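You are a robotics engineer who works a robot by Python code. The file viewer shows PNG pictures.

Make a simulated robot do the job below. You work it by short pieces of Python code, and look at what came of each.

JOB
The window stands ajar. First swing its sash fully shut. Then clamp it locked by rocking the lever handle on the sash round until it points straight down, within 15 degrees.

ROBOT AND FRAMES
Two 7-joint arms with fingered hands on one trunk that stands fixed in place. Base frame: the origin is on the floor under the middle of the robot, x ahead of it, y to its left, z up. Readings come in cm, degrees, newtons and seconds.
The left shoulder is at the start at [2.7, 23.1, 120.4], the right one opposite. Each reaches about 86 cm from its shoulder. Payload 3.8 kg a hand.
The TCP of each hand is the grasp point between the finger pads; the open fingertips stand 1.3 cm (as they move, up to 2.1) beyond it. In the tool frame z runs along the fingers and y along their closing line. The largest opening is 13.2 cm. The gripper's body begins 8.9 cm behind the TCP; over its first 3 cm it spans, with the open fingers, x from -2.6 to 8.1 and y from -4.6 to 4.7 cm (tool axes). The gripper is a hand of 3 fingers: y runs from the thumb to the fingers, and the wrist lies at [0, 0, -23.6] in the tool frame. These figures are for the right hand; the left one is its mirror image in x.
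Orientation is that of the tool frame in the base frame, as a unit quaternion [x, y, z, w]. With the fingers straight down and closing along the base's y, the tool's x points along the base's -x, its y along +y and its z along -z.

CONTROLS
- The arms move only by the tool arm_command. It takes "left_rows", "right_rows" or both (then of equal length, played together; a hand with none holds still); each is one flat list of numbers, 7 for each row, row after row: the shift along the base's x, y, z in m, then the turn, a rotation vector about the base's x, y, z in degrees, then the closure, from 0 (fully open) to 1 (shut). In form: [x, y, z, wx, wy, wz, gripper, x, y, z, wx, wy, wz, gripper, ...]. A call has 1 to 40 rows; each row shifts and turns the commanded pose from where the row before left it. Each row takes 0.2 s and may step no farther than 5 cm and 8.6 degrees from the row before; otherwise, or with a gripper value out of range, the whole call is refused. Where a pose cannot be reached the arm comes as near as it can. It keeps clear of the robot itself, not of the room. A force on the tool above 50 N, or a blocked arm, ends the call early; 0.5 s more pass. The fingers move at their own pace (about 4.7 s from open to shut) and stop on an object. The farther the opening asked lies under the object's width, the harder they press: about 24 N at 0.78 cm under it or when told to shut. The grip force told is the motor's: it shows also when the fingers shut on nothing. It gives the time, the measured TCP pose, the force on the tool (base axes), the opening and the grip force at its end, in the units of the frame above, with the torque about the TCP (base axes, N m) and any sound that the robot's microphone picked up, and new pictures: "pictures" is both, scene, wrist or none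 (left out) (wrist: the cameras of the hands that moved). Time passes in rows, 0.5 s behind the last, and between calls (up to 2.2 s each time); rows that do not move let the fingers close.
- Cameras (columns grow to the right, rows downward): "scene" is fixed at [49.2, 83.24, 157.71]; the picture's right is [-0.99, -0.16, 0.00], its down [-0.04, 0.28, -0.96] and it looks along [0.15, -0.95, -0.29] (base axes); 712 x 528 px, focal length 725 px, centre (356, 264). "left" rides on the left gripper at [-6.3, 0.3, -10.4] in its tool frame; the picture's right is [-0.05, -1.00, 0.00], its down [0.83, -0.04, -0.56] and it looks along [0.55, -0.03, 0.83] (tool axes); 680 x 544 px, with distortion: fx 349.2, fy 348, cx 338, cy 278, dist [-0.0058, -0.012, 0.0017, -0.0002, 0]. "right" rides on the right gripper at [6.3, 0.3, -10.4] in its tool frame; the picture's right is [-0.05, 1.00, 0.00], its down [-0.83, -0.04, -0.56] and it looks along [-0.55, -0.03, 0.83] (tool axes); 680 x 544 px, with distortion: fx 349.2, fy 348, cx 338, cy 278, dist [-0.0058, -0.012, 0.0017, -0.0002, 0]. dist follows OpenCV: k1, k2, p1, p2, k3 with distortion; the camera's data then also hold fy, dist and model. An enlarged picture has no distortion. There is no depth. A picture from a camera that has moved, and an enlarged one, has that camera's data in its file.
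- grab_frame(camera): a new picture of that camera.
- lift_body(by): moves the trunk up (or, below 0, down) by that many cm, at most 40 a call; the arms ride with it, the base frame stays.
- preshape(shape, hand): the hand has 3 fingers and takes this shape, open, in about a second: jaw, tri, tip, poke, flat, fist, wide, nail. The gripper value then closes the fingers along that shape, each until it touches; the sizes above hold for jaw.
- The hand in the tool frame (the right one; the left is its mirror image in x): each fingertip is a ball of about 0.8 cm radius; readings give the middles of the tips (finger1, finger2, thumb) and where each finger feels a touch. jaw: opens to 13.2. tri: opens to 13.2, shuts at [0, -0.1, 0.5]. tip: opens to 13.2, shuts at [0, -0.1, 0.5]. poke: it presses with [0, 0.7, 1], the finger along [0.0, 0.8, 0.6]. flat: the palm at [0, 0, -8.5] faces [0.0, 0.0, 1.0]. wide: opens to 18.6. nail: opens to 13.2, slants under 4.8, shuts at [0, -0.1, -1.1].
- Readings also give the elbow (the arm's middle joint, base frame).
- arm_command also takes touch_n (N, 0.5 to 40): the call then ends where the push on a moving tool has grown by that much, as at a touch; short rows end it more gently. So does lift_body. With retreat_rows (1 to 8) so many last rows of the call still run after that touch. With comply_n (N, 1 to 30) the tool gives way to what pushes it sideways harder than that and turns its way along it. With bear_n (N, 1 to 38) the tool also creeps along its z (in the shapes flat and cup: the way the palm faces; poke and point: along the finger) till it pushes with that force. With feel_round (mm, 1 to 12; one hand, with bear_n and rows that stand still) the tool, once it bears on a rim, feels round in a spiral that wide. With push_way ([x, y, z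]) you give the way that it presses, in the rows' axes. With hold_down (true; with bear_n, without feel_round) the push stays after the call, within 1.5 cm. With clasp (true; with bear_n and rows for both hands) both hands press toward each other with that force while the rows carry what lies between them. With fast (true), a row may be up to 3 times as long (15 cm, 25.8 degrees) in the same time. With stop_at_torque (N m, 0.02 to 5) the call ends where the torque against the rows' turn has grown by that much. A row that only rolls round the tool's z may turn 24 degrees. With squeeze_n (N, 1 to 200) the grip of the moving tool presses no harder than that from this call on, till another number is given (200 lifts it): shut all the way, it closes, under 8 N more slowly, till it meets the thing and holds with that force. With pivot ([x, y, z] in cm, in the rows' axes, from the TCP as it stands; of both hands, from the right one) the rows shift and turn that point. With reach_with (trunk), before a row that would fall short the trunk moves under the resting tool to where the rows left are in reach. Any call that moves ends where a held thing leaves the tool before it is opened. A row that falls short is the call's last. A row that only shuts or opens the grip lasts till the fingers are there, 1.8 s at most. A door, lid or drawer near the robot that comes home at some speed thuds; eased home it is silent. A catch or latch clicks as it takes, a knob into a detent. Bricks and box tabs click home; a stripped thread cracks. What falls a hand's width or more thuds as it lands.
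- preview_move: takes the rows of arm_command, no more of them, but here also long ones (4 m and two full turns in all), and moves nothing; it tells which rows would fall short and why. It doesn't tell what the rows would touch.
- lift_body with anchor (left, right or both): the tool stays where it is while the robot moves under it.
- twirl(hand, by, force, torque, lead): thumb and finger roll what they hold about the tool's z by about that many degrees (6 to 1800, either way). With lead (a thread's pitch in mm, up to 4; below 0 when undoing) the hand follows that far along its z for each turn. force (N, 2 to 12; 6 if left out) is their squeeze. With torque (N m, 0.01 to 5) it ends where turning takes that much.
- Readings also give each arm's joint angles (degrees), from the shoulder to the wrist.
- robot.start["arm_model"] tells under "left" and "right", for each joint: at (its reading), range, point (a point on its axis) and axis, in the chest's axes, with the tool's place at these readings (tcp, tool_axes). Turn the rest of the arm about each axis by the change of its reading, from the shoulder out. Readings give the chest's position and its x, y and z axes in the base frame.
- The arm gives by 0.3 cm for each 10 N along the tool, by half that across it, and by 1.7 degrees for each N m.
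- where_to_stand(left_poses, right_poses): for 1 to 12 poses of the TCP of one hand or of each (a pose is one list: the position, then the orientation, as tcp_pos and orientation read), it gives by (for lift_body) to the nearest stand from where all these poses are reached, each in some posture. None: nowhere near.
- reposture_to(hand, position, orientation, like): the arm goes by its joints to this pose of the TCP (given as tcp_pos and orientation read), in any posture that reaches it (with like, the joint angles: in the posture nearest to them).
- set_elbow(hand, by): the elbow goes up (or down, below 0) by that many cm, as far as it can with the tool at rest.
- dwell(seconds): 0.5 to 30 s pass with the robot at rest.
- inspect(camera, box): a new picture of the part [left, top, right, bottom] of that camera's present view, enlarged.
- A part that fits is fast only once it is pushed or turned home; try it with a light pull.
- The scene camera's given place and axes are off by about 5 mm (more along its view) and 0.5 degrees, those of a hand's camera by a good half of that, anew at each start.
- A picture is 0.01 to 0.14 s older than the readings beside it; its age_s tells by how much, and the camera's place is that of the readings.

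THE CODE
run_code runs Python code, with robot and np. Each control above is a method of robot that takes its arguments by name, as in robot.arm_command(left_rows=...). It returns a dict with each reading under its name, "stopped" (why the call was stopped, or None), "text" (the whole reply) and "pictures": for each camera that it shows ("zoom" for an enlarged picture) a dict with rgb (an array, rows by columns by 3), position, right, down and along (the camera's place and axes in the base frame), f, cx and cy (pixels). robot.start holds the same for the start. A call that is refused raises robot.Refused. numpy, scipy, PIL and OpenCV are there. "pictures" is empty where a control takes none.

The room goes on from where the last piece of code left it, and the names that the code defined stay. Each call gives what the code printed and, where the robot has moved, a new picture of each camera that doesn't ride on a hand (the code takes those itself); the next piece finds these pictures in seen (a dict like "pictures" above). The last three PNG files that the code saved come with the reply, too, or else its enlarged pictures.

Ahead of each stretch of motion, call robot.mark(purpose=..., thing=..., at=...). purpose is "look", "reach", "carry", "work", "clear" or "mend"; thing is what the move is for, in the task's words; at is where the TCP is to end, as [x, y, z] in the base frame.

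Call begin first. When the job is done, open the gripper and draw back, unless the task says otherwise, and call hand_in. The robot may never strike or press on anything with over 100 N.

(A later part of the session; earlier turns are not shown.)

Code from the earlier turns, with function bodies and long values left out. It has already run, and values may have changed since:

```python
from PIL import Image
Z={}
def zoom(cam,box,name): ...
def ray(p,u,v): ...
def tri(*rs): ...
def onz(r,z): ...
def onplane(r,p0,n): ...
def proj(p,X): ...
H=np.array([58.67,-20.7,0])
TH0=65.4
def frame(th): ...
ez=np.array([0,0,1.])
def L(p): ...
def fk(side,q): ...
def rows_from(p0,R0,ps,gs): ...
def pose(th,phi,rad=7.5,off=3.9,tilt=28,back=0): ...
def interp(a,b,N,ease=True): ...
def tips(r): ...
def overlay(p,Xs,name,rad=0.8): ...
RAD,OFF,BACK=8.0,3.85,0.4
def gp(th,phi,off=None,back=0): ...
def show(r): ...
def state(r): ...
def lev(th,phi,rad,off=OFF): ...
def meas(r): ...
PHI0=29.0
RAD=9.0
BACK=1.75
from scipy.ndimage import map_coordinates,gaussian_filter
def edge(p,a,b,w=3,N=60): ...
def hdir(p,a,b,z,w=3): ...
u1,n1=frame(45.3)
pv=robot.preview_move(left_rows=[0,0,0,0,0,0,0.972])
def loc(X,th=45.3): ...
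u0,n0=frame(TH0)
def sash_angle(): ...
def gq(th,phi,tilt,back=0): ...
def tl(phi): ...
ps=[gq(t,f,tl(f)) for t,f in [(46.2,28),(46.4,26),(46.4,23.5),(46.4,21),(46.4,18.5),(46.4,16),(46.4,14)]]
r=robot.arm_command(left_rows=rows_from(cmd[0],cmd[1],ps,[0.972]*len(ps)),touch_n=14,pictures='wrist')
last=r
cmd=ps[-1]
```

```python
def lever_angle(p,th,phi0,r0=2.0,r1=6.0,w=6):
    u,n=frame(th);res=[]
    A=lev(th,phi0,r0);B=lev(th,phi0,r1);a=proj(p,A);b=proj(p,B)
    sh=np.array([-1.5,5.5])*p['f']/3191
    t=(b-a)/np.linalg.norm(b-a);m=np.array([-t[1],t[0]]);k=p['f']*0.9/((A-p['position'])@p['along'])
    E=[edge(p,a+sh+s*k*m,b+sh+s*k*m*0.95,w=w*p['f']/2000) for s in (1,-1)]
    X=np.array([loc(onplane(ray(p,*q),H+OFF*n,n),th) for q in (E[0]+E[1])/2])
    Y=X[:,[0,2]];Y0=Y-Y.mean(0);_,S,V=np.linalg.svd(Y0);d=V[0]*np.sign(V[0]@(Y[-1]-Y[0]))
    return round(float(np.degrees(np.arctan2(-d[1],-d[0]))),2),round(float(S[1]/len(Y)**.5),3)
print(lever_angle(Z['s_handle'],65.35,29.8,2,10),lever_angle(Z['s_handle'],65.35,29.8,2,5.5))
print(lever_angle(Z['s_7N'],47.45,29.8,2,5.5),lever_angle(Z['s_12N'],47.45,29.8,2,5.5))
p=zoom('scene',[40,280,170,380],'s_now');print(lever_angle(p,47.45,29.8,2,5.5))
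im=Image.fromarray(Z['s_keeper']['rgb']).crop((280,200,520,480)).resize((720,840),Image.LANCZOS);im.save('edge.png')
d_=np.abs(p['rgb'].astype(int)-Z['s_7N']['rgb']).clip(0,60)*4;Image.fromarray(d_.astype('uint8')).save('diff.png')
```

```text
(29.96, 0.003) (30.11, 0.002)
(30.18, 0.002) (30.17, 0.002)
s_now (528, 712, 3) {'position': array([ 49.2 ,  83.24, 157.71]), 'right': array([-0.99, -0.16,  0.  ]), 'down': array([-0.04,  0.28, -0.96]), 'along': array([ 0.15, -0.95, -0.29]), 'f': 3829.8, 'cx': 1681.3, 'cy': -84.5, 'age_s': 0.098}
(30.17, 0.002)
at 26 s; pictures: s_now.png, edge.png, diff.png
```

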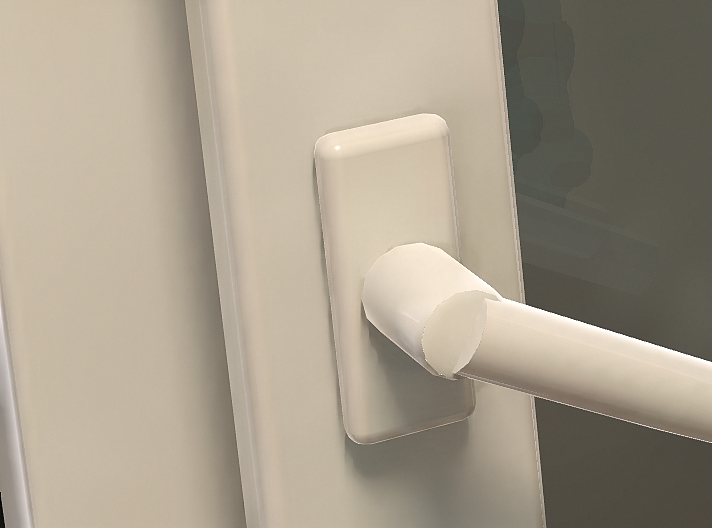

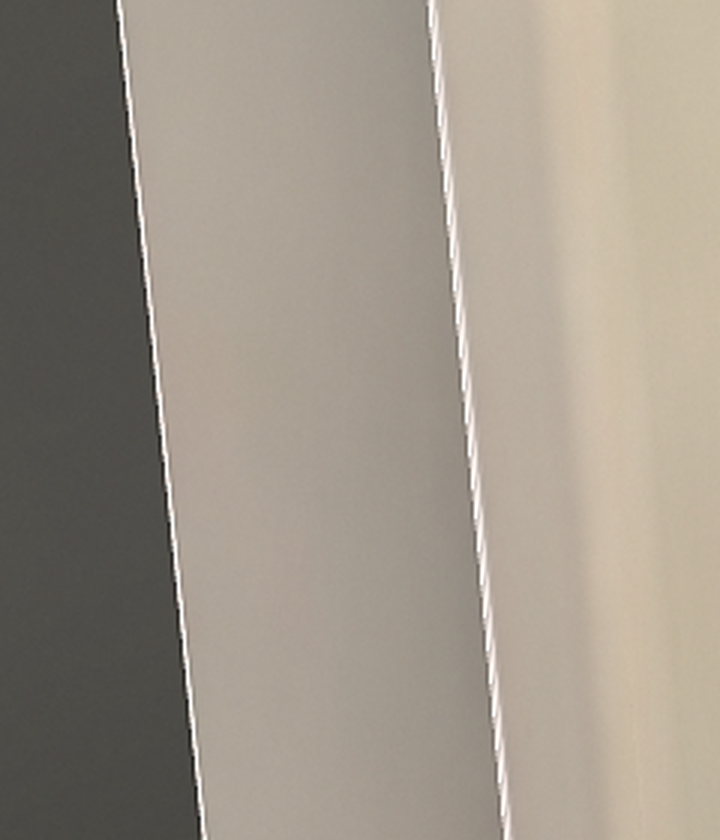

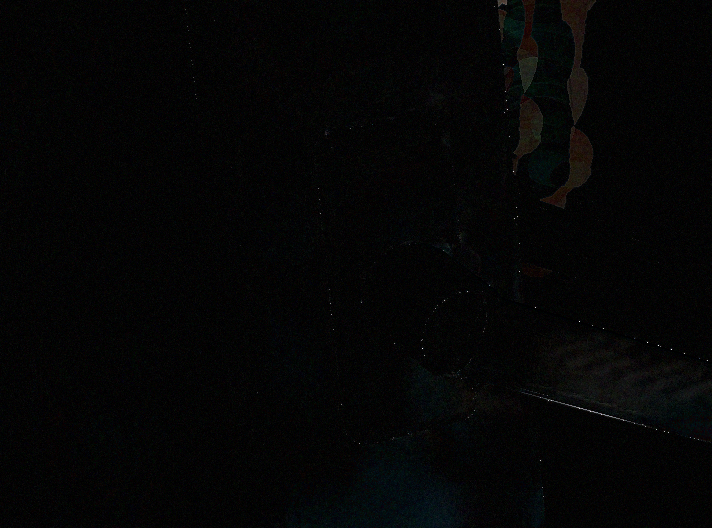

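```python
def vline(p,a,b,w=3):
    E=edge(p,a,b,w);D=np.array([ray(p,*q)[1] for q in E]);az=np.arctan2(D[:,1],D[:,0])
    print('  az',np.degrees(az[[0,30,-1]]))
    o=np.array(p['position'],float);o[2]=0;a=np.median(az);return o,np.array([np.cos(a),np.sin(a),0])
# post's far edge
r1=vline(Z['l_shut'],(258,3),(85,188),2); r2=vline(Z['s_h2'],(33,10),(100,520),3)
print('post far edge',loc(tri(r1,r2)[0]))
# sash outer edge
r1=vline(Z['l_shut'],(335,5),(75,248),3); r2=vline(Z['s_now'],(215,10),(278,520),5)
print('sash edge',loc(tri(r1,r2)[0]))
# post's near edge: scene (ajar) and right camera through the glass
r1=vline(Z['s_keeper'],(163,5),(221,520),3); r2=vline(Z['r_handle'],(183,195),(260,535),3)
print('post near edge',loc(tri(r1,r2)[0]))
print('post foot',loc(onz(ray(Z['r_corner'],165,402),88.0)),loc(onz(ray(Z['r_corner'],70,462),88.0)))
zoom('left',[0,0,260,260],'l_post');zoom('right',[400,310,520,430],'r_post');zoom('scene',[0,300,150,528],'s_post');
```

```text
az [-14.97 -15.01 -15.08]
  az [-55.71 -55.72 -55.72]
post far edge [50.96 -3.69  0.  ]
  az [-19.53 -19.59 -19.69]
  az [-59.08 -59.04 -59.08]
sash edge [46.93  0.53  0.  ]
  az [-59.01 -59.01 -59.01]
  az [14.17 14.   13.95]
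post near edge [46.14 -2.8   0.  ]
post foot [45.92 -2.29 88.  ] [45.69 -9.3  88.  ]
l_post (545, 680, 3) {'position': array([ 75.57,  20.12, 128.41]), 'right': array([ 0.06, -0.37,  0.93]), 'down': array([-0.97, -0.25, -0.04]), 'along': array([ 0.25, -0.9 , -0.37]), 'f': 688.8, 'cx': 727.4, 'cy': 580.9, 'age_s': 0.079}
r_post (545, 680, 3) {'position': array([ 23.2 ,  -7.49, 145.36]), 'right': array([0.05, 1.  , 0.  ]), 'down': array([ 0.83, -0.04,  0.55]), 'along': array([ 0.55, -0.03, -0.83]), 'f': 1574.9, 'cx': -212.0, 'cy': -144.4, 'age_s': 0.083}
s_post (528, 712, 3) {'position': array([ 49.2 ,  83.24, 157.71]), 'right': array([-0.99, -0.16,  0.  ]), 'down': array([-0.04,  0.28, -0.96]), 'along': array([ 0.15, -0.95, -0.29]), 'f': 1679.7, 'cx': 824.4, 'cy': -83.4, 'age_s': 0.098}
at 26 s; pictures: l_post.png, r_post.png, s_post.png
```

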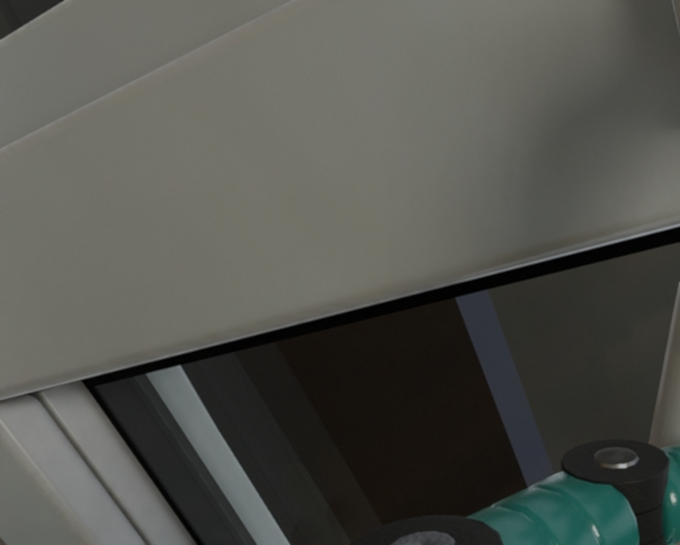

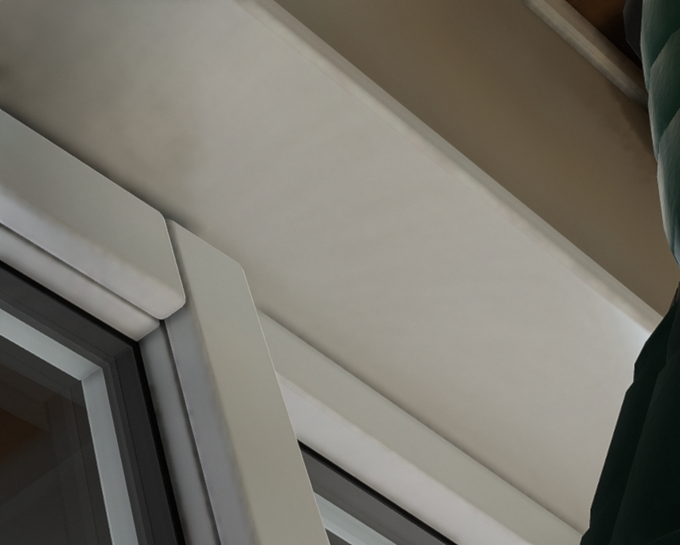

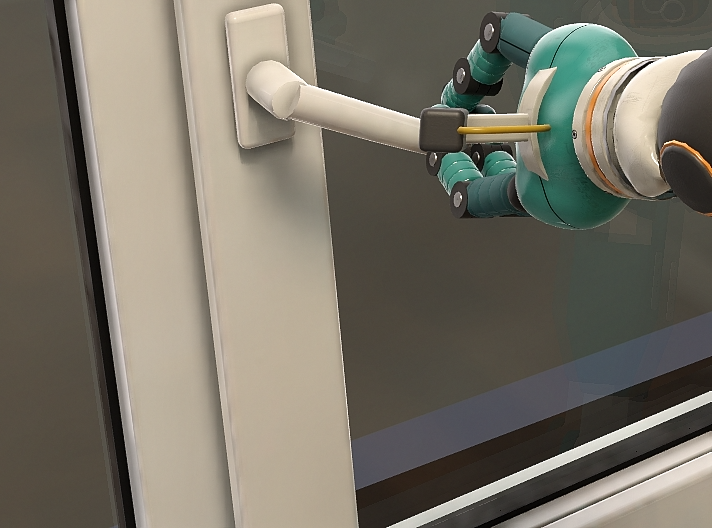

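```python
def get_cmd(r,g):
    pv=robot.preview_move(left_rows=[0,0,0,0,0,0,g])
    Wp=np.array(pv['left fingertips at the last pose, as now bent (base frame)'])
    p,Rm=meas(r)
    return p+Wp.mean(0)-tips(r).mean(0),Rm
cmd=get_cmd(last,0.972);print(cmd[0],last['left_tcp_pos'])
print([(f,round(np.degrees((gq(46.4,f,tl(f))[1]*cmd[1].inv()).magnitude()),2)) for f in (14,15,16,17,18)])
PHI0=30.0
a1=gq(47.6,PHI0,10,back=0.35)
a2=gq(47.5,PHI0,10,back=-0.1)
ps=interp(cmd,a1,5,ease=False)+interp(a1,a2,3,ease=False)
robot.mark(purpose='mend',thing='lever handle',at=[float(v) for v in a2[0]])
G=0.945
r=robot.arm_command(left_rows=rows_from(cmd[0],cmd[1],ps,[G]*len(ps)),pictures='wrist');last=r;cmd=ps[-1]
show(r);state(r);print(cmd[0],sash_angle()[:3])
```

```text
[ 79.1    9.48 124.03] [79.24, 9.44, 123.85]
[(14, np.float64(3.55)), (15, np.float64(2.55)), (16, np.float64(1.69)), (17, np.float64(1.31)), (18, np.float64(1.75))]
t: 28.2
left_tcp_pos: [78.91, 9.57, 122.66]
left_orientation: [-0.149, 0.743, -0.489, 0.432]
left_force: [-0.1, 0.1, -0.1]
left_wrist_torque: [0.0, -0.02, 0.0]
left_gripper_width: 0.71
left_gripper_force: 0.2
left_shape: jaw
left_fingertips: [[-1.22, 1.22, 0.56], [1.19, 1.1, 0.52], [0.03, -1.18, 0.38]]
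left_joint angles: [111.6, 57.3, -74.6, 66.7, -72.0, 16.9, -38.8]
left_elbow: [34.57, 38.1, 121.56]
left joints allow a turn about the tool's z of: [130.0, -320.0]
trunk travel left (down, up): [-43.0, 5.1]
stopped None
theta 47.43 phi 30.1 rad 9.08  F(u,n,z) [ 0.01  0.14 -0.1 ]
[ 79.     9.59 122.7 ] (47.58, 0.01, 45.38)
at 28 s; pictures: scene, left.png
```

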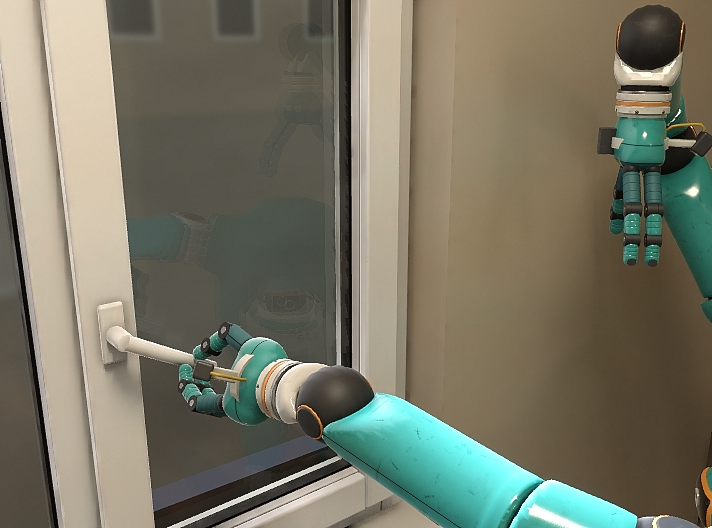

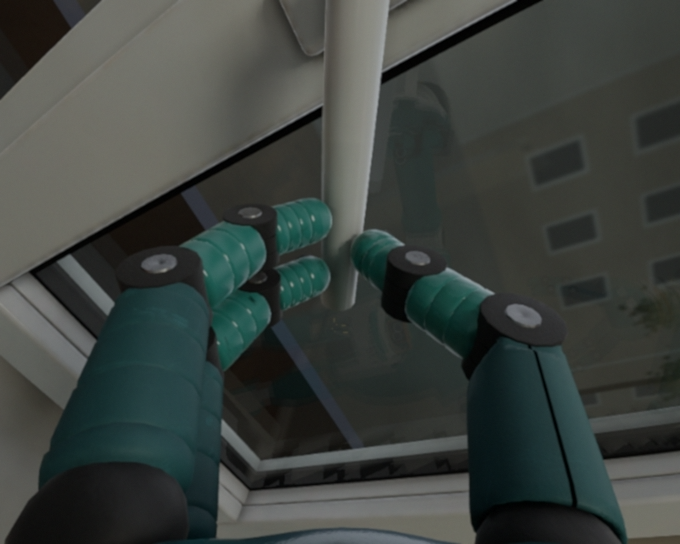

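```python
BACK=1.5
ps=[gq(t,PHI0,10) for t in np.arange(47.3,44.45,-0.35)]
robot.mark(purpose='work',thing='sash',at=[float(v) for v in gq(45.3,PHI0,10)[0]])
r=robot.arm_command(left_rows=rows_from(cmd[0],cmd[1],ps,[G]*len(ps)),pictures='wrist');last=r;cmd=ps[-1]
show(r);state(r);print(cmd[0],sash_angle()[:3])
p=zoom('scene',[40,280,170,380],'s_now')
```

```text
t: 30.5
left_tcp_pos: [80.76, 8.34, 122.55]
left_orientation: [-0.127, 0.747, -0.5, 0.419]
left_force: [0.9, -1.0, -3.6]
left_wrist_torque: [-0.02, -0.04, 0.0]
left_gripper_width: 0.78
left_gripper_force: 0.1
left_shape: jaw
left_fingertips: [[-1.22, 1.22, 0.56], [1.24, 1.19, 0.51], [-0.02, -1.28, 0.4]]
left_touch: [[-1.2, 0.69, 0.14], [1.14, 0.77, 0.22], [-0.02, -0.68, -0.01]]
left_joint angles: [107.8, 50.7, -63.9, 56.4, -64.6, 24.2, -55.5]
left_elbow: [36.4, 35.48, 119.19]
left joints allow a turn about the tool's z of: [120.0, -300.0]
trunk travel left (down, up): [-43.0, 5.1]
stopped None
theta 44.35 phi 30.8 rad 9.04  F(u,n,z) [-0.06 -1.34 -3.6 ]
[ 80.67   8.39 122.68] (47.5, 0.01, 45.28)
s_now (528, 712, 3) {'position': array([ 49.2 ,  83.24, 157.71]), 'right': array([-0.99, -0.16,  0.  ]), 'down': array([-0.04,  0.28, -0.96]), 'along': array([ 0.15, -0.95, -0.29]), 'f': 3829.8, 'cx': 1681.3, 'cy': -84.5, 'age_s': 0.085}
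at 30 s; pictures: scene, left.png, s_now.png
```

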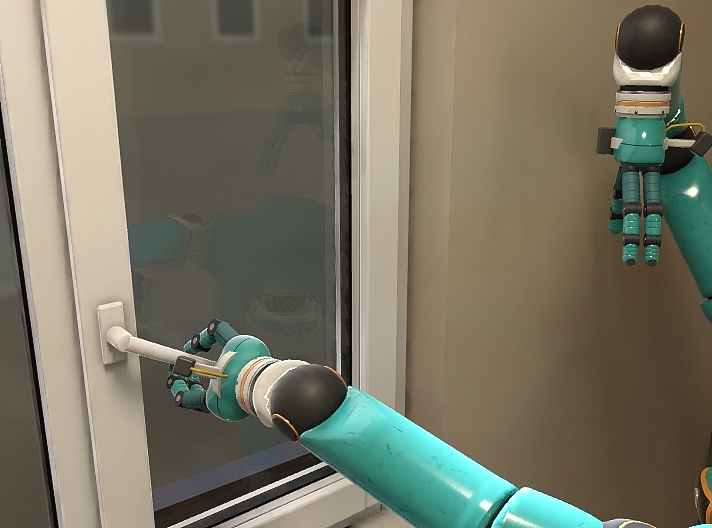

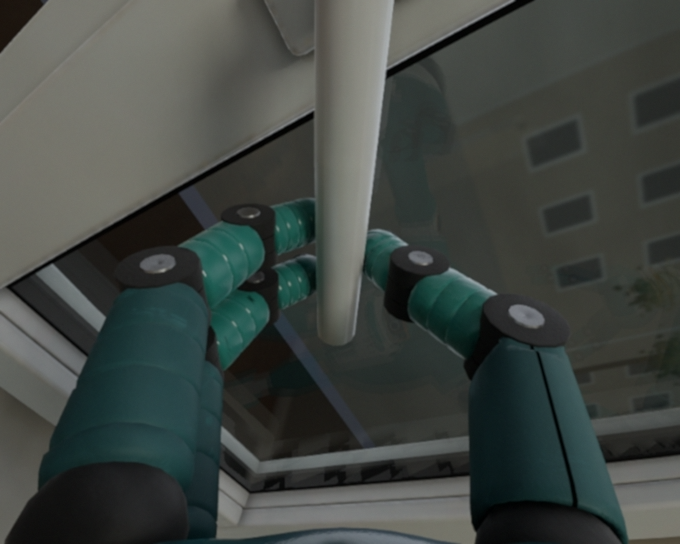

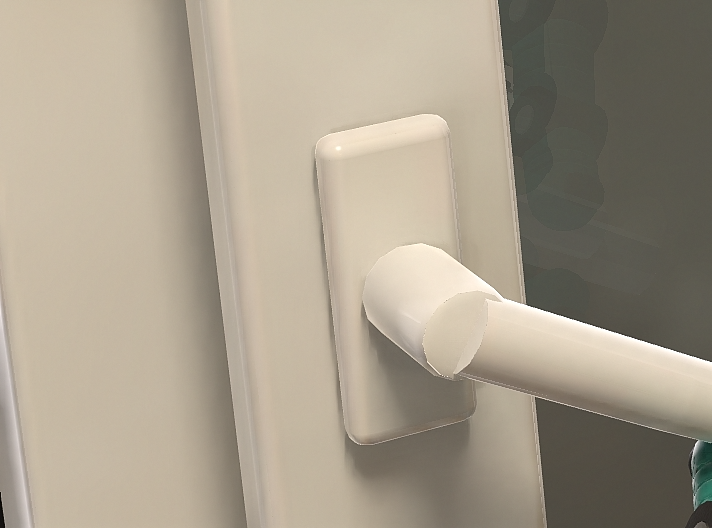

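```python
BACK=0.35
g=gq(47.55,PHI0+0.6,10);print(cmd[0],g[0])
robot.mark(purpose='mend',thing='lever handle',at=[float(v) for v in g[0]])
ps=[cmd]+interp(cmd,g,2,ease=False)+[g,g]
r=robot.arm_command(left_rows=rows_from(cmd[0],cmd[1],ps,[0.855,0.855,0.855,1,1]));last=r;cmd=g
show(r);state(r)
ps=[gq(47.55,f,10) for f in (31.8,33,34.2,35.4)]
r=robot.arm_command(left_rows=rows_from(cmd[0],cmd[1],ps,[1]*4),pictures='wrist');last=r;cmd=ps[-1]
show(r);state(r);print(cmd[0],sash_angle()[:3])
p=zoom('scene',[40,280,170,380],'s_now');print([lever_angle(p,47.45,f,2,5.5) for f in (30,33,35)])
```

```text
[ 80.67   8.39 122.68] [ 80.02   8.86 122.42]
t: 33.3
left_tcp_pos: [80.03, 8.85, 122.34]
left_orientation: [-0.14, 0.744, -0.487, 0.435]
left_force: [0.2, 1.0, 0.0]
left_mean force: [1.17, -1.02, 0.04]
left_wrist_torque: [0.02, 0.01, 0.03]
left_gripper_width: 0.04
left_gripper_force: 0.1
left_shape: jaw
left_fingertips: [[-1.24, 0.58, 0.45], [1.21, 0.6, 0.34], [0.0, -0.53, 0.23]]
left_joint angles: [110.7, 54.6, -72.2, 63.1, -70.9, 18.0, -43.2]
left_elbow: [35.2, 37.0, 120.43]
left joints allow a turn about the tool's z of: [130.0, -320.0]
trunk travel left (down, up): [-43.1, 5.1]
stopped in row 5 (left hand): the held thing left the tool; the commanded pose is now the measured one
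stopped stopped in row 5 (left hand): the held thing left the tool; the commanded pose is now the measured one
theta 47.53 phi 31.0 rad 9.04  F(u,n,z) [ 0.04 -1.55  0.04]
t: 34.5
left_tcp_pos: [80.27, 9.2, 121.89]
left_orientation: [-0.114, 0.745, -0.469, 0.461]
left_force: [-0.2, 0.1, 0.2]
left_wrist_torque: [0.01, 0.02, -0.03]
left_gripper_width: 0.0
left_gripper_force: 3.0
left_shape: jaw
left_fingertips: [[-1.31, 0.45, 0.49], [1.2, 0.54, 0.41], [-0.05, -0.51, 0.35]]
left_joint angles: [109.6, 54.5, -71.9, 63.2, -72.4, 16.7, -47.0]
left_elbow: [35.39, 37.09, 120.3]
left joints allow a turn about the tool's z of: [130.0, -320.0]
trunk travel left (down, up): [-43.1, 5.1]
stopped None
theta 47.62 phi 34.9 rad 8.93  F(u,n,z) [-0.06  0.22  0.2 ]
[ 80.3    9.16 121.79] (47.28, 0.31, 45.34)
s_now (528, 712, 3) {'position': array([ 49.2 ,  83.24, 157.71]), 'right': array([-0.99, -0.16,  0.  ]), 'down': array([-0.04,  0.28, -0.96]), 'along': array([ 0.15, -0.95, -0.29]), 'f': 3829.8, 'cx': 1681.3, 'cy': -84.5, 'age_s': 0.105}
[(30.63, 0.094), (32.62, 0.074), (35.0, 0.063)]
at 34 s; pictures: scene, left.png, s_now.png
```

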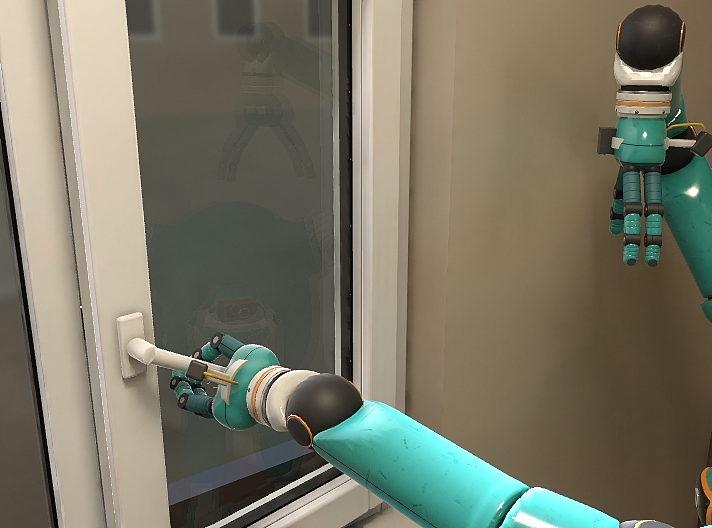

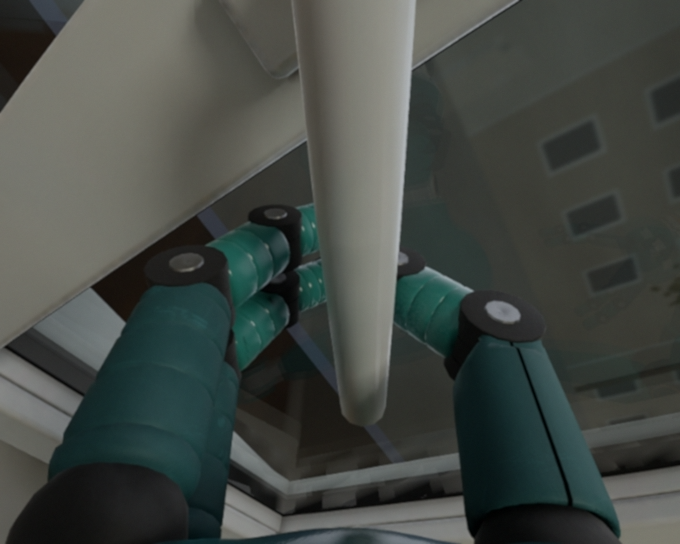

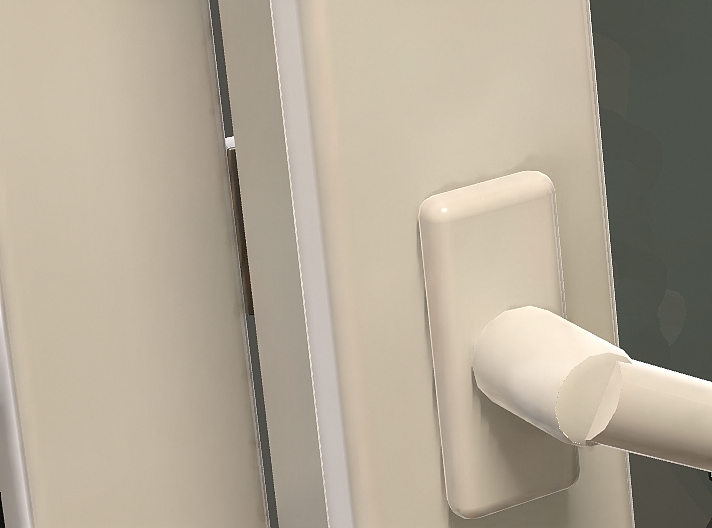

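```python
p=Z['s_now']
for th in (47.45,52.5,53,53.5,54):print(th,proj(p,lev(th,30,0,3.95)))
print('seen now (590,398); at 47.45 it was (455,333)')
zoom('scene',[140,315,310,445],'s_f');zoom('left',[100,150,560,450],'l_f')
g_=gaussian_filter(Z['s_keeper']['rgb'].astype(float).mean(2),1)[100:528,290:470]
Image.fromarray(((g_-135)*6).clip(0,255).astype('uint8')).resize((360,856)).save('edge.png')
```

```text
47.45 [471.   322.13]
52.5 [570.1  374.25]
53 [581.1  379.33]
53.5 [592.31 384.39]
54 [603.74 389.43]
seen now (590,398); at 47.45 it was (455,333)
s_f (528, 712, 3) {'position': array([ 49.2 ,  83.24, 157.71]), 'right': array([-0.99, -0.16,  0.  ]), 'down': array([-0.04,  0.28, -0.96]), 'along': array([ 0.15, -0.95, -0.29]), 'f': 2946.0, 'cx': 888.1, 'cy': -207.1, 'age_s': 0.105}
l_f (545, 680, 3) {'position': array([ 75.41,  19.33, 126.54]), 'right': array([-0.23, -0.5 ,  0.83]), 'down': array([-0.91, -0.19, -0.37]), 'along': array([ 0.35, -0.84, -0.41]), 'f': 511.7, 'cx': 351.8, 'cy': 240.5, 'age_s': 0.086}
at 34 s; pictures: s_f.png, l_f.png, edge.png
```

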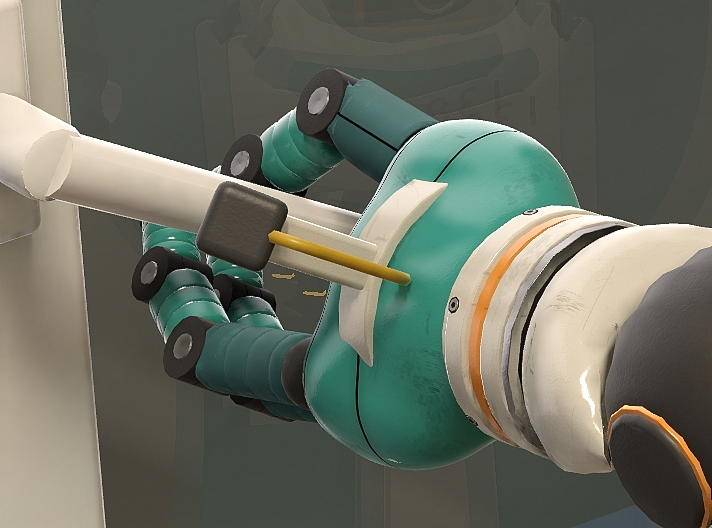

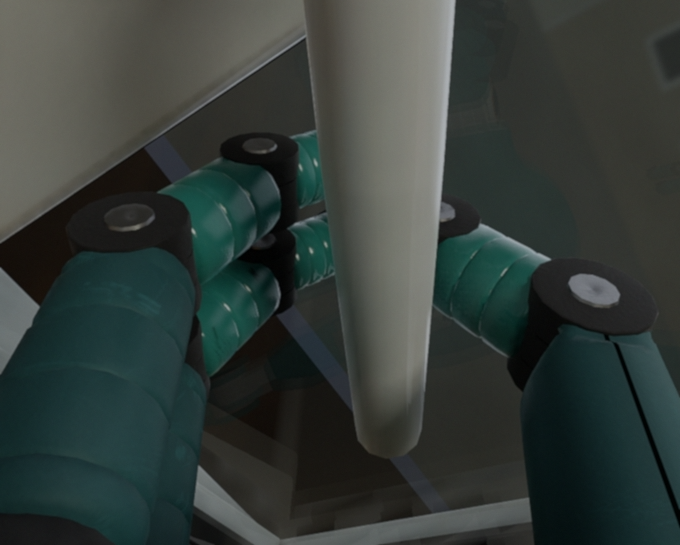

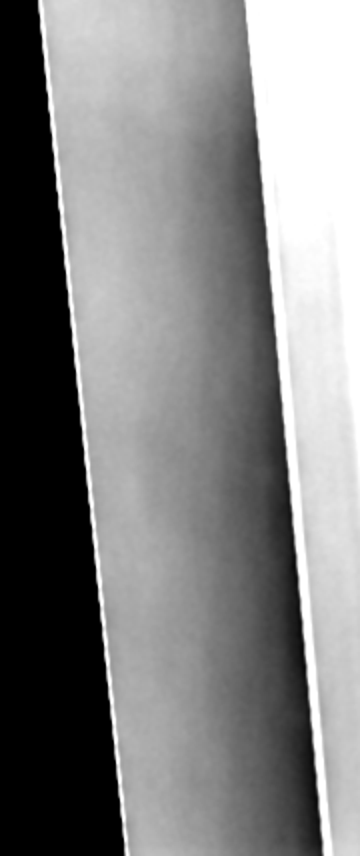

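```python
pm,Rm_=meas(last)
def tool(X):return Rm_.inv().apply(X-pm)
for nm,a_,b_ in [('f knuckle',(183,346),(129,216)),('f distal',(149,272),(259,146)),('t knuckle',(318,101),(595,290))]:
    X,e=tri(ray(Z['s_f'],*a_),ray(Z['l_f'],*b_));print(nm,tool(X),e)
print('lever',tool(lev(53.8,30,9)),tool(lev(53.8,30,12.1)),proj(Z['l_f'],lev(53.8,30,12.1)))
print(lever_angle(Z['s_f'],53.8,30,2,6))
def sash_angle(cands=(47.5,46.8,46.1,45.4,44.8)):
    p=robot.inspect(camera='right',box=[250,170,520,420])['pictures']['zoom']
    out=[]
    for th in cands:
        u,n=frame(th);base=onz(ray(Z['r_shut'],170,250),86.6);lb=loc(base,47.48)
        A=H+lb[0]*u+lb[1]*n+86.6*ez;B=A+33*u
        out.append(hdir(p,proj(p,A),proj(p,B),86.6,w=2.5))
    out.sort(key=lambda o:o[1] if o[1]>0.002 else 9)
    return float(out[0][0]),float(out[0][1]),float(hdir(p,(150,47),(645,450),82)[0]),p
print(sash_angle((53,53.5,54,54.5))[:3])
```

```text
f knuckle [-1.54  3.91 -3.09] [0.06, 0.06]
f distal [-1.15  2.35  0.72] [0.03, 0.03]
t knuckle [-1.46 -3.53 -4.47] [0.07, 0.07]
lever [ 0.54 -0.47 -3.66] [ 3.62 -0.8  -3.42] [383.21 429.64]
(30.53, 0.043)
(53.93, 0.014, 45.34)
at 34 s; pictures: 155_zoom.png
```

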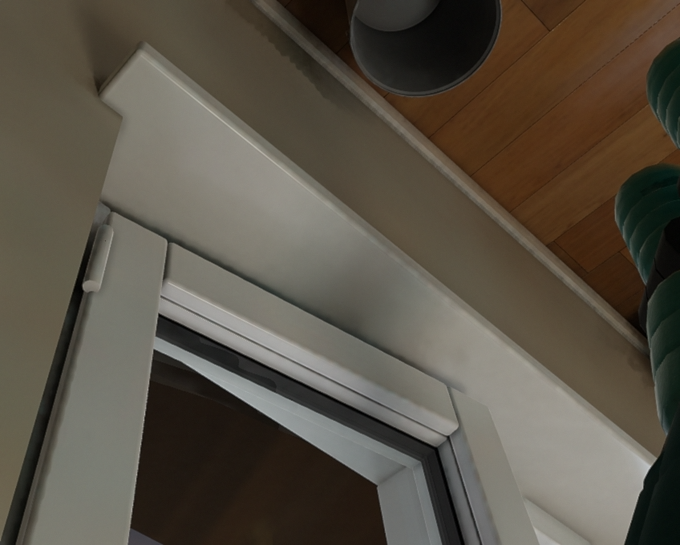

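```python
xa=Rm_.apply([1,0,0])
for nm,a_,b_,xx in [('f knuckle',(183,346),(129,216),-2.15),('f distal',(149,272),(259,146),-2.1),('t knuckle',(318,101),(595,290),-1.0),('t distal',(239,163),(437,212),-0.95)]:
    print(nm,tool(onplane(ray(Z['s_f'],*a_),pm+xx*xa,xa)),tool(onplane(ray(Z['l_f'],*b_),pm+xx*xa,xa)))
def hp(th,phi,tilt,ly,lz,rad=9.0):
    p,Rr=pose(th,phi,rad=rad,off=OFF,tilt=tilt)
    return p-Rr.apply([0,ly,lz]),Rr
ps=[hp(53.9,f,5,2.0,-3.9) for f in (30,20,10,0)]
print([p[0] for p in ps],cmd[0])
print(robot.preview_move(left_rows=rows_from(cmd[0],cmd[1],ps,[1]*4))['text'])
```

```text
f knuckle [-2.15  3.89 -3.9 ] [-2.15  3.41 -4.18]
f distal [-2.1   2.37 -0.83] [-2.1   1.96 -1.39]
t knuckle [-1.   -3.61 -3.67] [-1.   -3.85 -3.99]
t distal [-0.95 -1.33 -1.12] [-0.95 -1.59 -1.61]
[array([ 79.68,   7.76, 123.88]), array([ 79.45,   7.44, 125.42]), array([ 79.37,   7.33, 127.01]), array([ 79.46,   7.46, 128.6 ])] [ 80.3    9.16 121.79]
every row is in reach
left fingertips at the last pose, as now bent (base frame): [[80.5, 8.2, 128.2], [79.0, 6.3, 128.1], [79.6, 7.3, 129.0]]
at 34 s; pictures: scene
```

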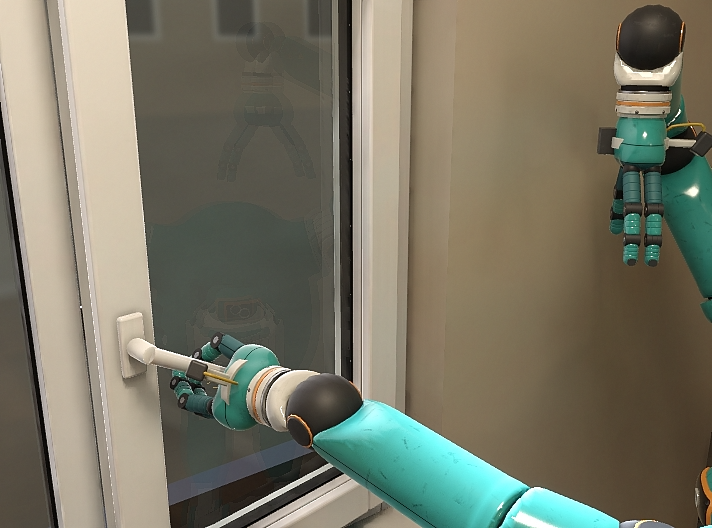

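```python
h0=hp(53.9,30,5,1.7,-4.1)
ps=interp(cmd,h0,6,ease=False)+[hp(53.9,f,5,1.8,-4.1) for f in list(np.arange(28.5,17,-1.5))+list(np.arange(16,-1,-2))]
robot.mark(purpose='work',thing='lever handle',at=[float(v) for v in ps[-1][0]])
r=robot.arm_command(left_rows=rows_from(cmd[0],cmd[1],ps,[0.96]*len(ps)),touch_n=22,pictures='wrist');last=r
cmd=ps[-1] if r['stopped'] is None else get_cmd(r,0.96)
show(r);print(cmd[0],sash_angle(np.arange(52,56,.5))[:3])
zoom('scene',[60,270,300,450],'s_h2');
```

```text
t: 38.5
left_tcp_pos: [79.97, 8.2, 124.03]
left_orientation: [-0.245, 0.689, -0.555, 0.396]
left_force: [2.4, 3.9, -9.3]
left_wrist_torque: [-0.09, -0.35, -0.19]
left_gripper_width: 0.56
left_gripper_force: 0.1
left_shape: jaw
left_fingertips: [[-1.25, 1.06, 0.54], [1.29, 0.75, 0.44], [0.0, -1.21, 0.39]]
left_touch: [-, [1.31, 2.97, -3.68], -]
left_joint angles: [116.2, 55.8, -82.5, 66.9, -87.3, 8.6, -4.5]
left_elbow: [34.92, 36.92, 122.79]
left joints allow a turn about the tool's z of: [170.0, -320.0]
trunk travel left (down, up): [-42.9, 5.2]
stopped in row 17 (left hand): the force on the tool changed by as much as was asked; the commanded pose now lies on the row's line, as far along as the tool got
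stopped stopped in row 17 (left hand): the force on the tool changed by as much as was asked; the commanded pose now lies on the row's line, as far along as the tool got
[ 79.71   7.79 124.83] (54.39, 0.016, 45.32)
s_h2 (528, 712, 3) {'position': array([ 49.2 ,  83.24, 157.71]), 'right': array([-0.99, -0.16,  0.  ]), 'down': array([-0.04,  0.28, -0.96]), 'along': array([ 0.15, -0.95, -0.29]), 'f': 2127.6, 'cx': 872.3, 'cy': -17.6, 'age_s': 0.108}
at 38 s; pictures: scene, left.png, s_h2.png
```

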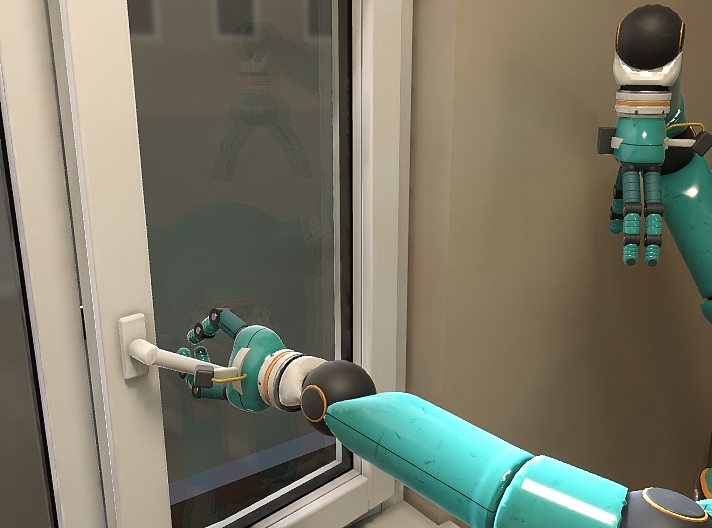

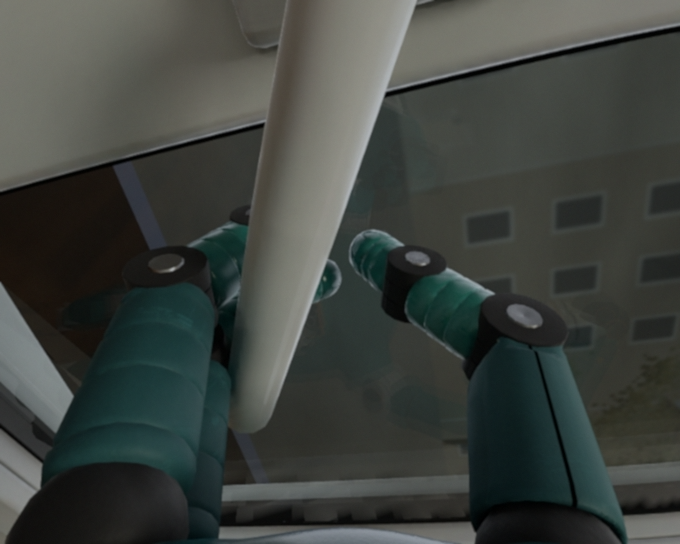

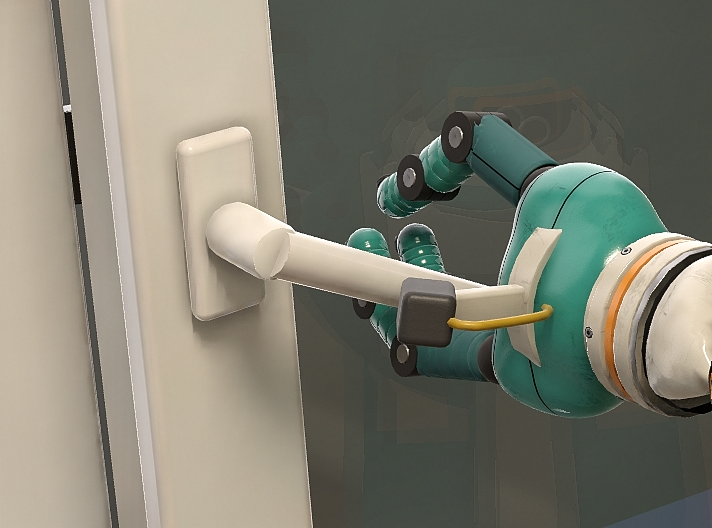

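```python
cmd=(cmd[0],hp(53.9,14,5,1.8,-4.1)[1]);print(np.degrees((cmd[1]*meas(last)[1].inv()).magnitude()))
RAD=8.5
c1=hp(54.4,30,5,0,-3.8,rad=8.8);c2=hp(54.4,30,5,0,2.8,rad=RAD)
ps=interp(cmd,c1,5,ease=False)+interp(c1,c2,6,ease=False)+[c2]
gs=[0.74]*11+[1]
robot.mark(purpose='mend',thing='lever handle',at=[float(v) for v in c2[0]])
r=robot.arm_command(left_rows=rows_from(cmd[0],cmd[1],ps,gs),pictures='wrist');last=r
cmd=ps[-1] if r['stopped'] is None else get_cmd(r,1)
show(r);print(cmd[0],cmd[1].as_quat(),get_cmd(r,1)[0],sash_angle(np.arange(52,56,.5))[:3])
zoom('scene',[60,270,300,450],'s_h2');
```

```text
2.0638148873608286
t: 43.0
left_tcp_pos: [74.53, 12.96, 122.93]
left_orientation: [-0.159, 0.714, -0.488, 0.476]
left_force: [-1.2, -0.6, -0.2]
left_wrist_torque: [-0.01, -0.02, 0.01]
left_gripper_width: 0.02
left_gripper_force: 12.2
left_shape: jaw
left_fingertips: [[-1.22, 0.34, 0.3], [1.17, 0.26, 0.44], [-0.04, -0.27, 0.16]]
left_joint angles: [107.2, 68.5, -71.8, 86.5, -123.4, 14.2, 11.9]
left_elbow: [31.25, 43.35, 120.92]
left joints allow a turn about the tool's z of: [230.0, -250.0]
trunk travel left (down, up): [-42.9, 5.2]
stopped None
[ 74.53  12.86 122.91] [-0.17  0.71 -0.49  0.47] [ 74.58  12.79 122.83] (54.41, 0.015, 45.36)
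s_h2 (528, 712, 3) {'position': array([ 49.2 ,  83.24, 157.71]), 'right': array([-0.99, -0.16,  0.  ]), 'down': array([-0.04,  0.28, -0.96]), 'along': array([ 0.15, -0.95, -0.29]), 'f': 2127.6, 'cx': 872.3, 'cy': -17.6, 'age_s': 0.097}
at 43 s; pictures: scene, left.png, s_h2.png
```

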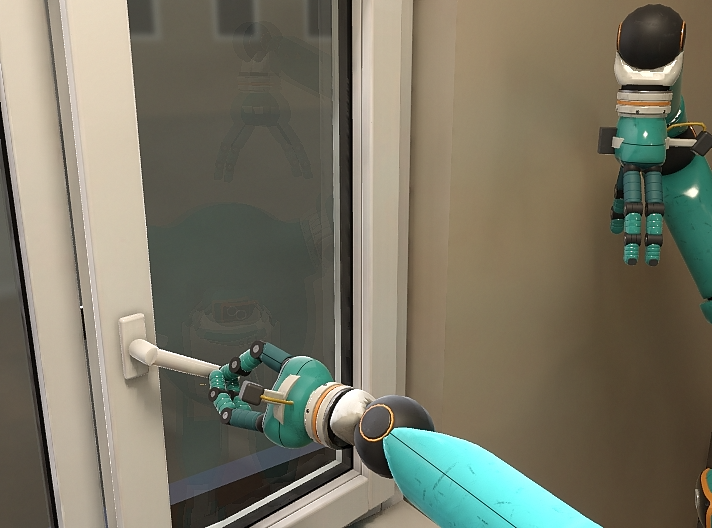

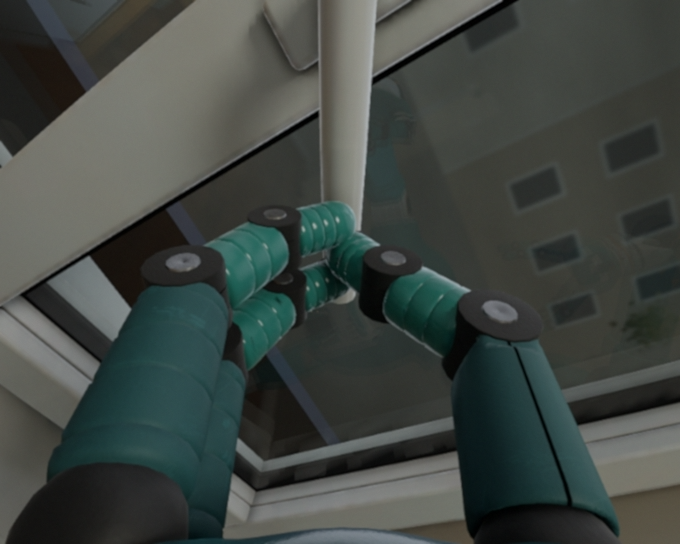

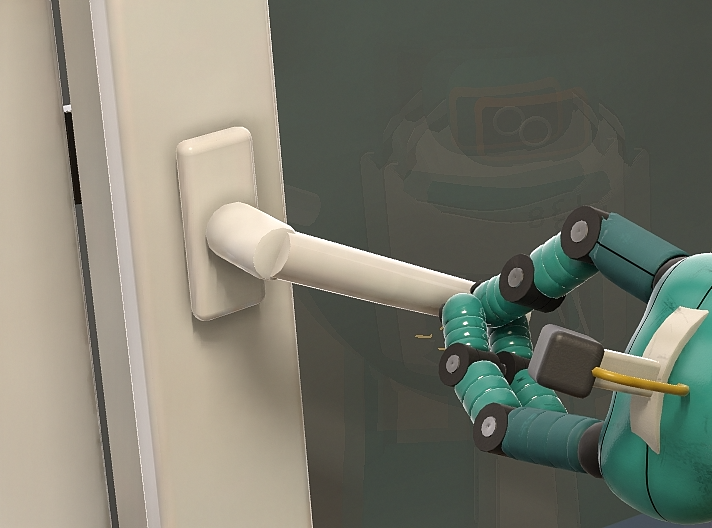

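```python
BACK=1.85
ths=list(np.arange(53.9,48,-0.6))+list(np.arange(48,44.2,-0.4))
ps=interp(cmd,gq(54.4,30,6),3,ease=False)+[gq(t,30,min(8,6+0.3*i)) for i,t in enumerate(ths)]
robot.mark(purpose='work',thing='sash',at=[float(v) for v in gq(45.3,30,8)[0]])
r=robot.arm_command(left_rows=rows_from(cmd[0],cmd[1],ps,[1]*len(ps)),pictures='wrist');last=r
cmd=ps[-1] if r['stopped'] is None else get_cmd(r,1)
show(r);state(r);print(ths[-1],cmd[0],sash_angle()[:3])
zoom('scene',[20,270,260,450],'s_h2');
```

```text
t: 48.0
left_tcp_pos: [79.48, 10.35, 122.94]
left_orientation: [-0.107, 0.741, -0.506, 0.429]
left_force: [-42.8, 21.8, -1.2]
left_wrist_torque: [0.02, -0.07, -0.02]
left_gripper_width: 0.02
left_gripper_force: 5.2
left_shape: jaw
left_fingertips: [[-1.22, 0.34, 0.3], [1.22, 0.29, 0.47], [0.01, -0.4, 0.2]]
left_touch: [[-1.51, 0.14, 0.99], [0.64, 0.13, 1.2], [-0.41, -0.55, 1.11]]
left_joint angles: [104.4, 52.9, -59.0, 59.2, -64.2, 25.3, -60.2]
left_elbow: [35.9, 37.01, 117.78]
left joints allow a turn about the tool's z of: [110.0, -310.0]
trunk travel left (down, up): [-42.9, 5.2]
stopped None
theta 47.42 phi 31.1 rad 8.20  F(u,n,z) [-12.91  46.27  -1.2 ]
44.40000000000001 [ 80.78   8.9  122.92] (47.63, 0.011, 45.45)
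s_h2 (528, 712, 3) {'position': array([ 49.2 ,  83.24, 157.71]), 'right': array([-0.99, -0.16,  0.  ]), 'down': array([-0.04,  0.28, -0.96]), 'along': array([ 0.15, -0.95, -0.29]), 'f': 2127.6, 'cx': 989.6, 'cy': -17.6, 'age_s': 0.101}
at 48 s; pictures: scene, left.png, s_h2.png
```

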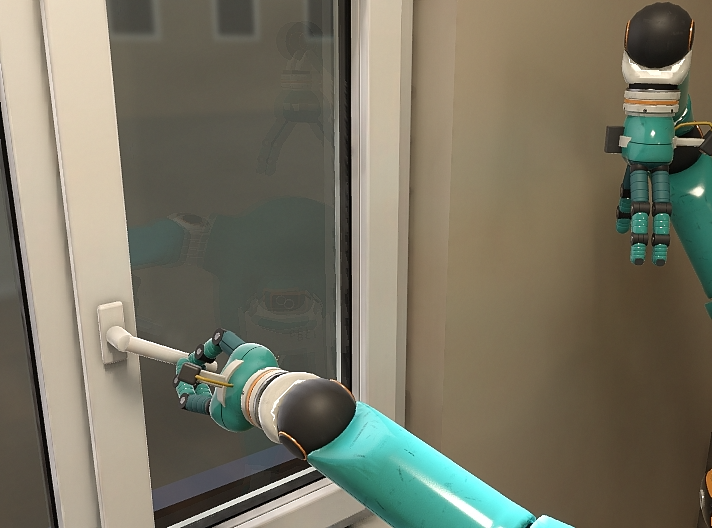

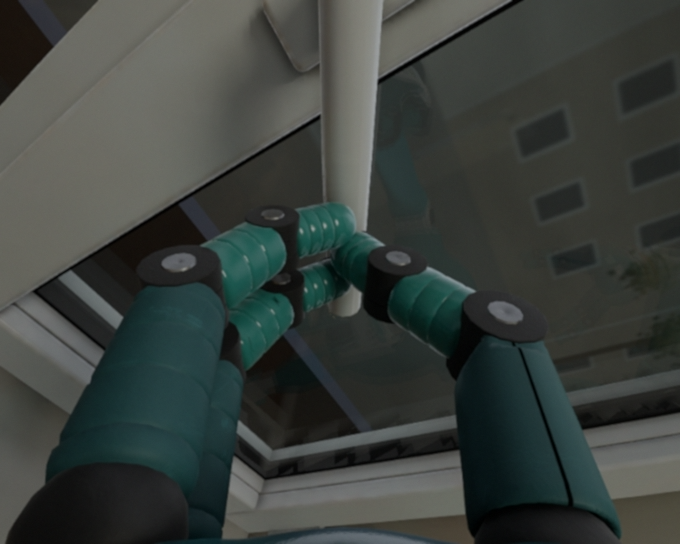

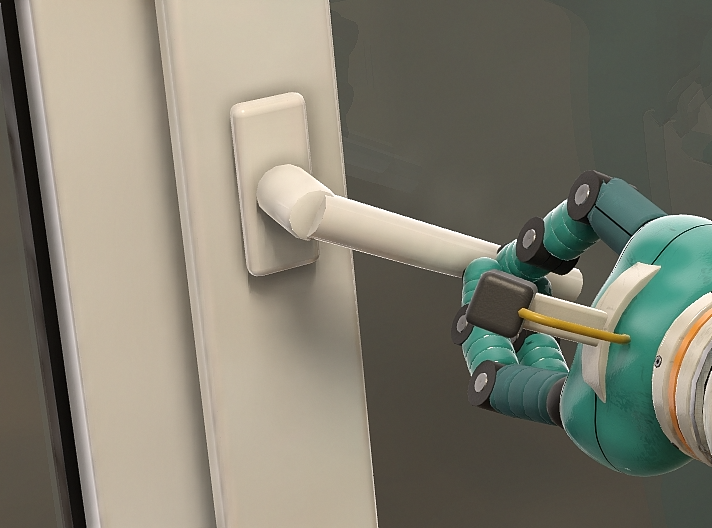

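```python
def tl(phi):return 8+14*(phi-30)/60
ps=[gq(t,f,tl(f)) for t,f in [(45.3,30),(46.0,31),(46.2,33),(46.2,35.5),(46.2,38),(46.2,40.5),(46.2,42)]]
robot.mark(purpose='work',thing='lever handle',at=[float(v) for v in gq(46.2,90,22)[0]])
r=robot.arm_command(left_rows=rows_from(cmd[0],cmd[1],ps,[1]*len(ps)),pictures='wrist');last=r
cmd=ps[-1] if r['stopped'] is None else get_cmd(r,1)
show(r);state(r);print(cmd[0],sash_angle()[:3])
p=zoom('scene',[20,270,260,450],'s_h2');print([lever_angle(p,47.45,f,2,5.5) for f in (30,34,38,42)])
```

```text
t: 50.0
left_tcp_pos: [79.46, 10.4, 122.99]
left_orientation: [-0.057, 0.743, -0.442, 0.499]
left_force: [-22.4, 6.1, 11.4]
left_wrist_torque: [-0.17, -0.05, -0.29]
left_gripper_width: 0.02
left_gripper_force: 12.3
left_shape: jaw
left_fingertips: [[-1.23, 0.06, 0.28], [1.3, 0.02, 0.44], [-0.1, -0.6, 0.29]]
left_touch: [-, -, [0.52, -0.63, 1.1]]
left_joint angles: [107.2, 56.0, -67.0, 64.9, -74.3, 18.0, -55.9]
left_elbow: [35.31, 38.13, 119.54]
left joints allow a turn about the tool's z of: [120.0, -330.0]
trunk travel left (down, up): [-42.9, 5.2]
stopped None
theta 47.50 phi 31.3 rad 8.02  F(u,n,z) [-10.63  20.64  11.4 ]
[ 80.5   10.25 121.52] (47.51, 0.011, 45.33)
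s_h2 (528, 712, 3) {'position': array([ 49.2 ,  83.24, 157.71]), 'right': array([-0.99, -0.16,  0.  ]), 'down': array([-0.04,  0.28, -0.96]), 'along': array([ 0.15, -0.95, -0.29]), 'f': 2127.6, 'cx': 989.6, 'cy': -17.6, 'age_s': 0.103}
[(30.15, 0.003), (30.31, 0.005), (39.48, 0.107), (46.95, 0.091)]
at 50 s; pictures: scene, left.png, s_h2.png
```

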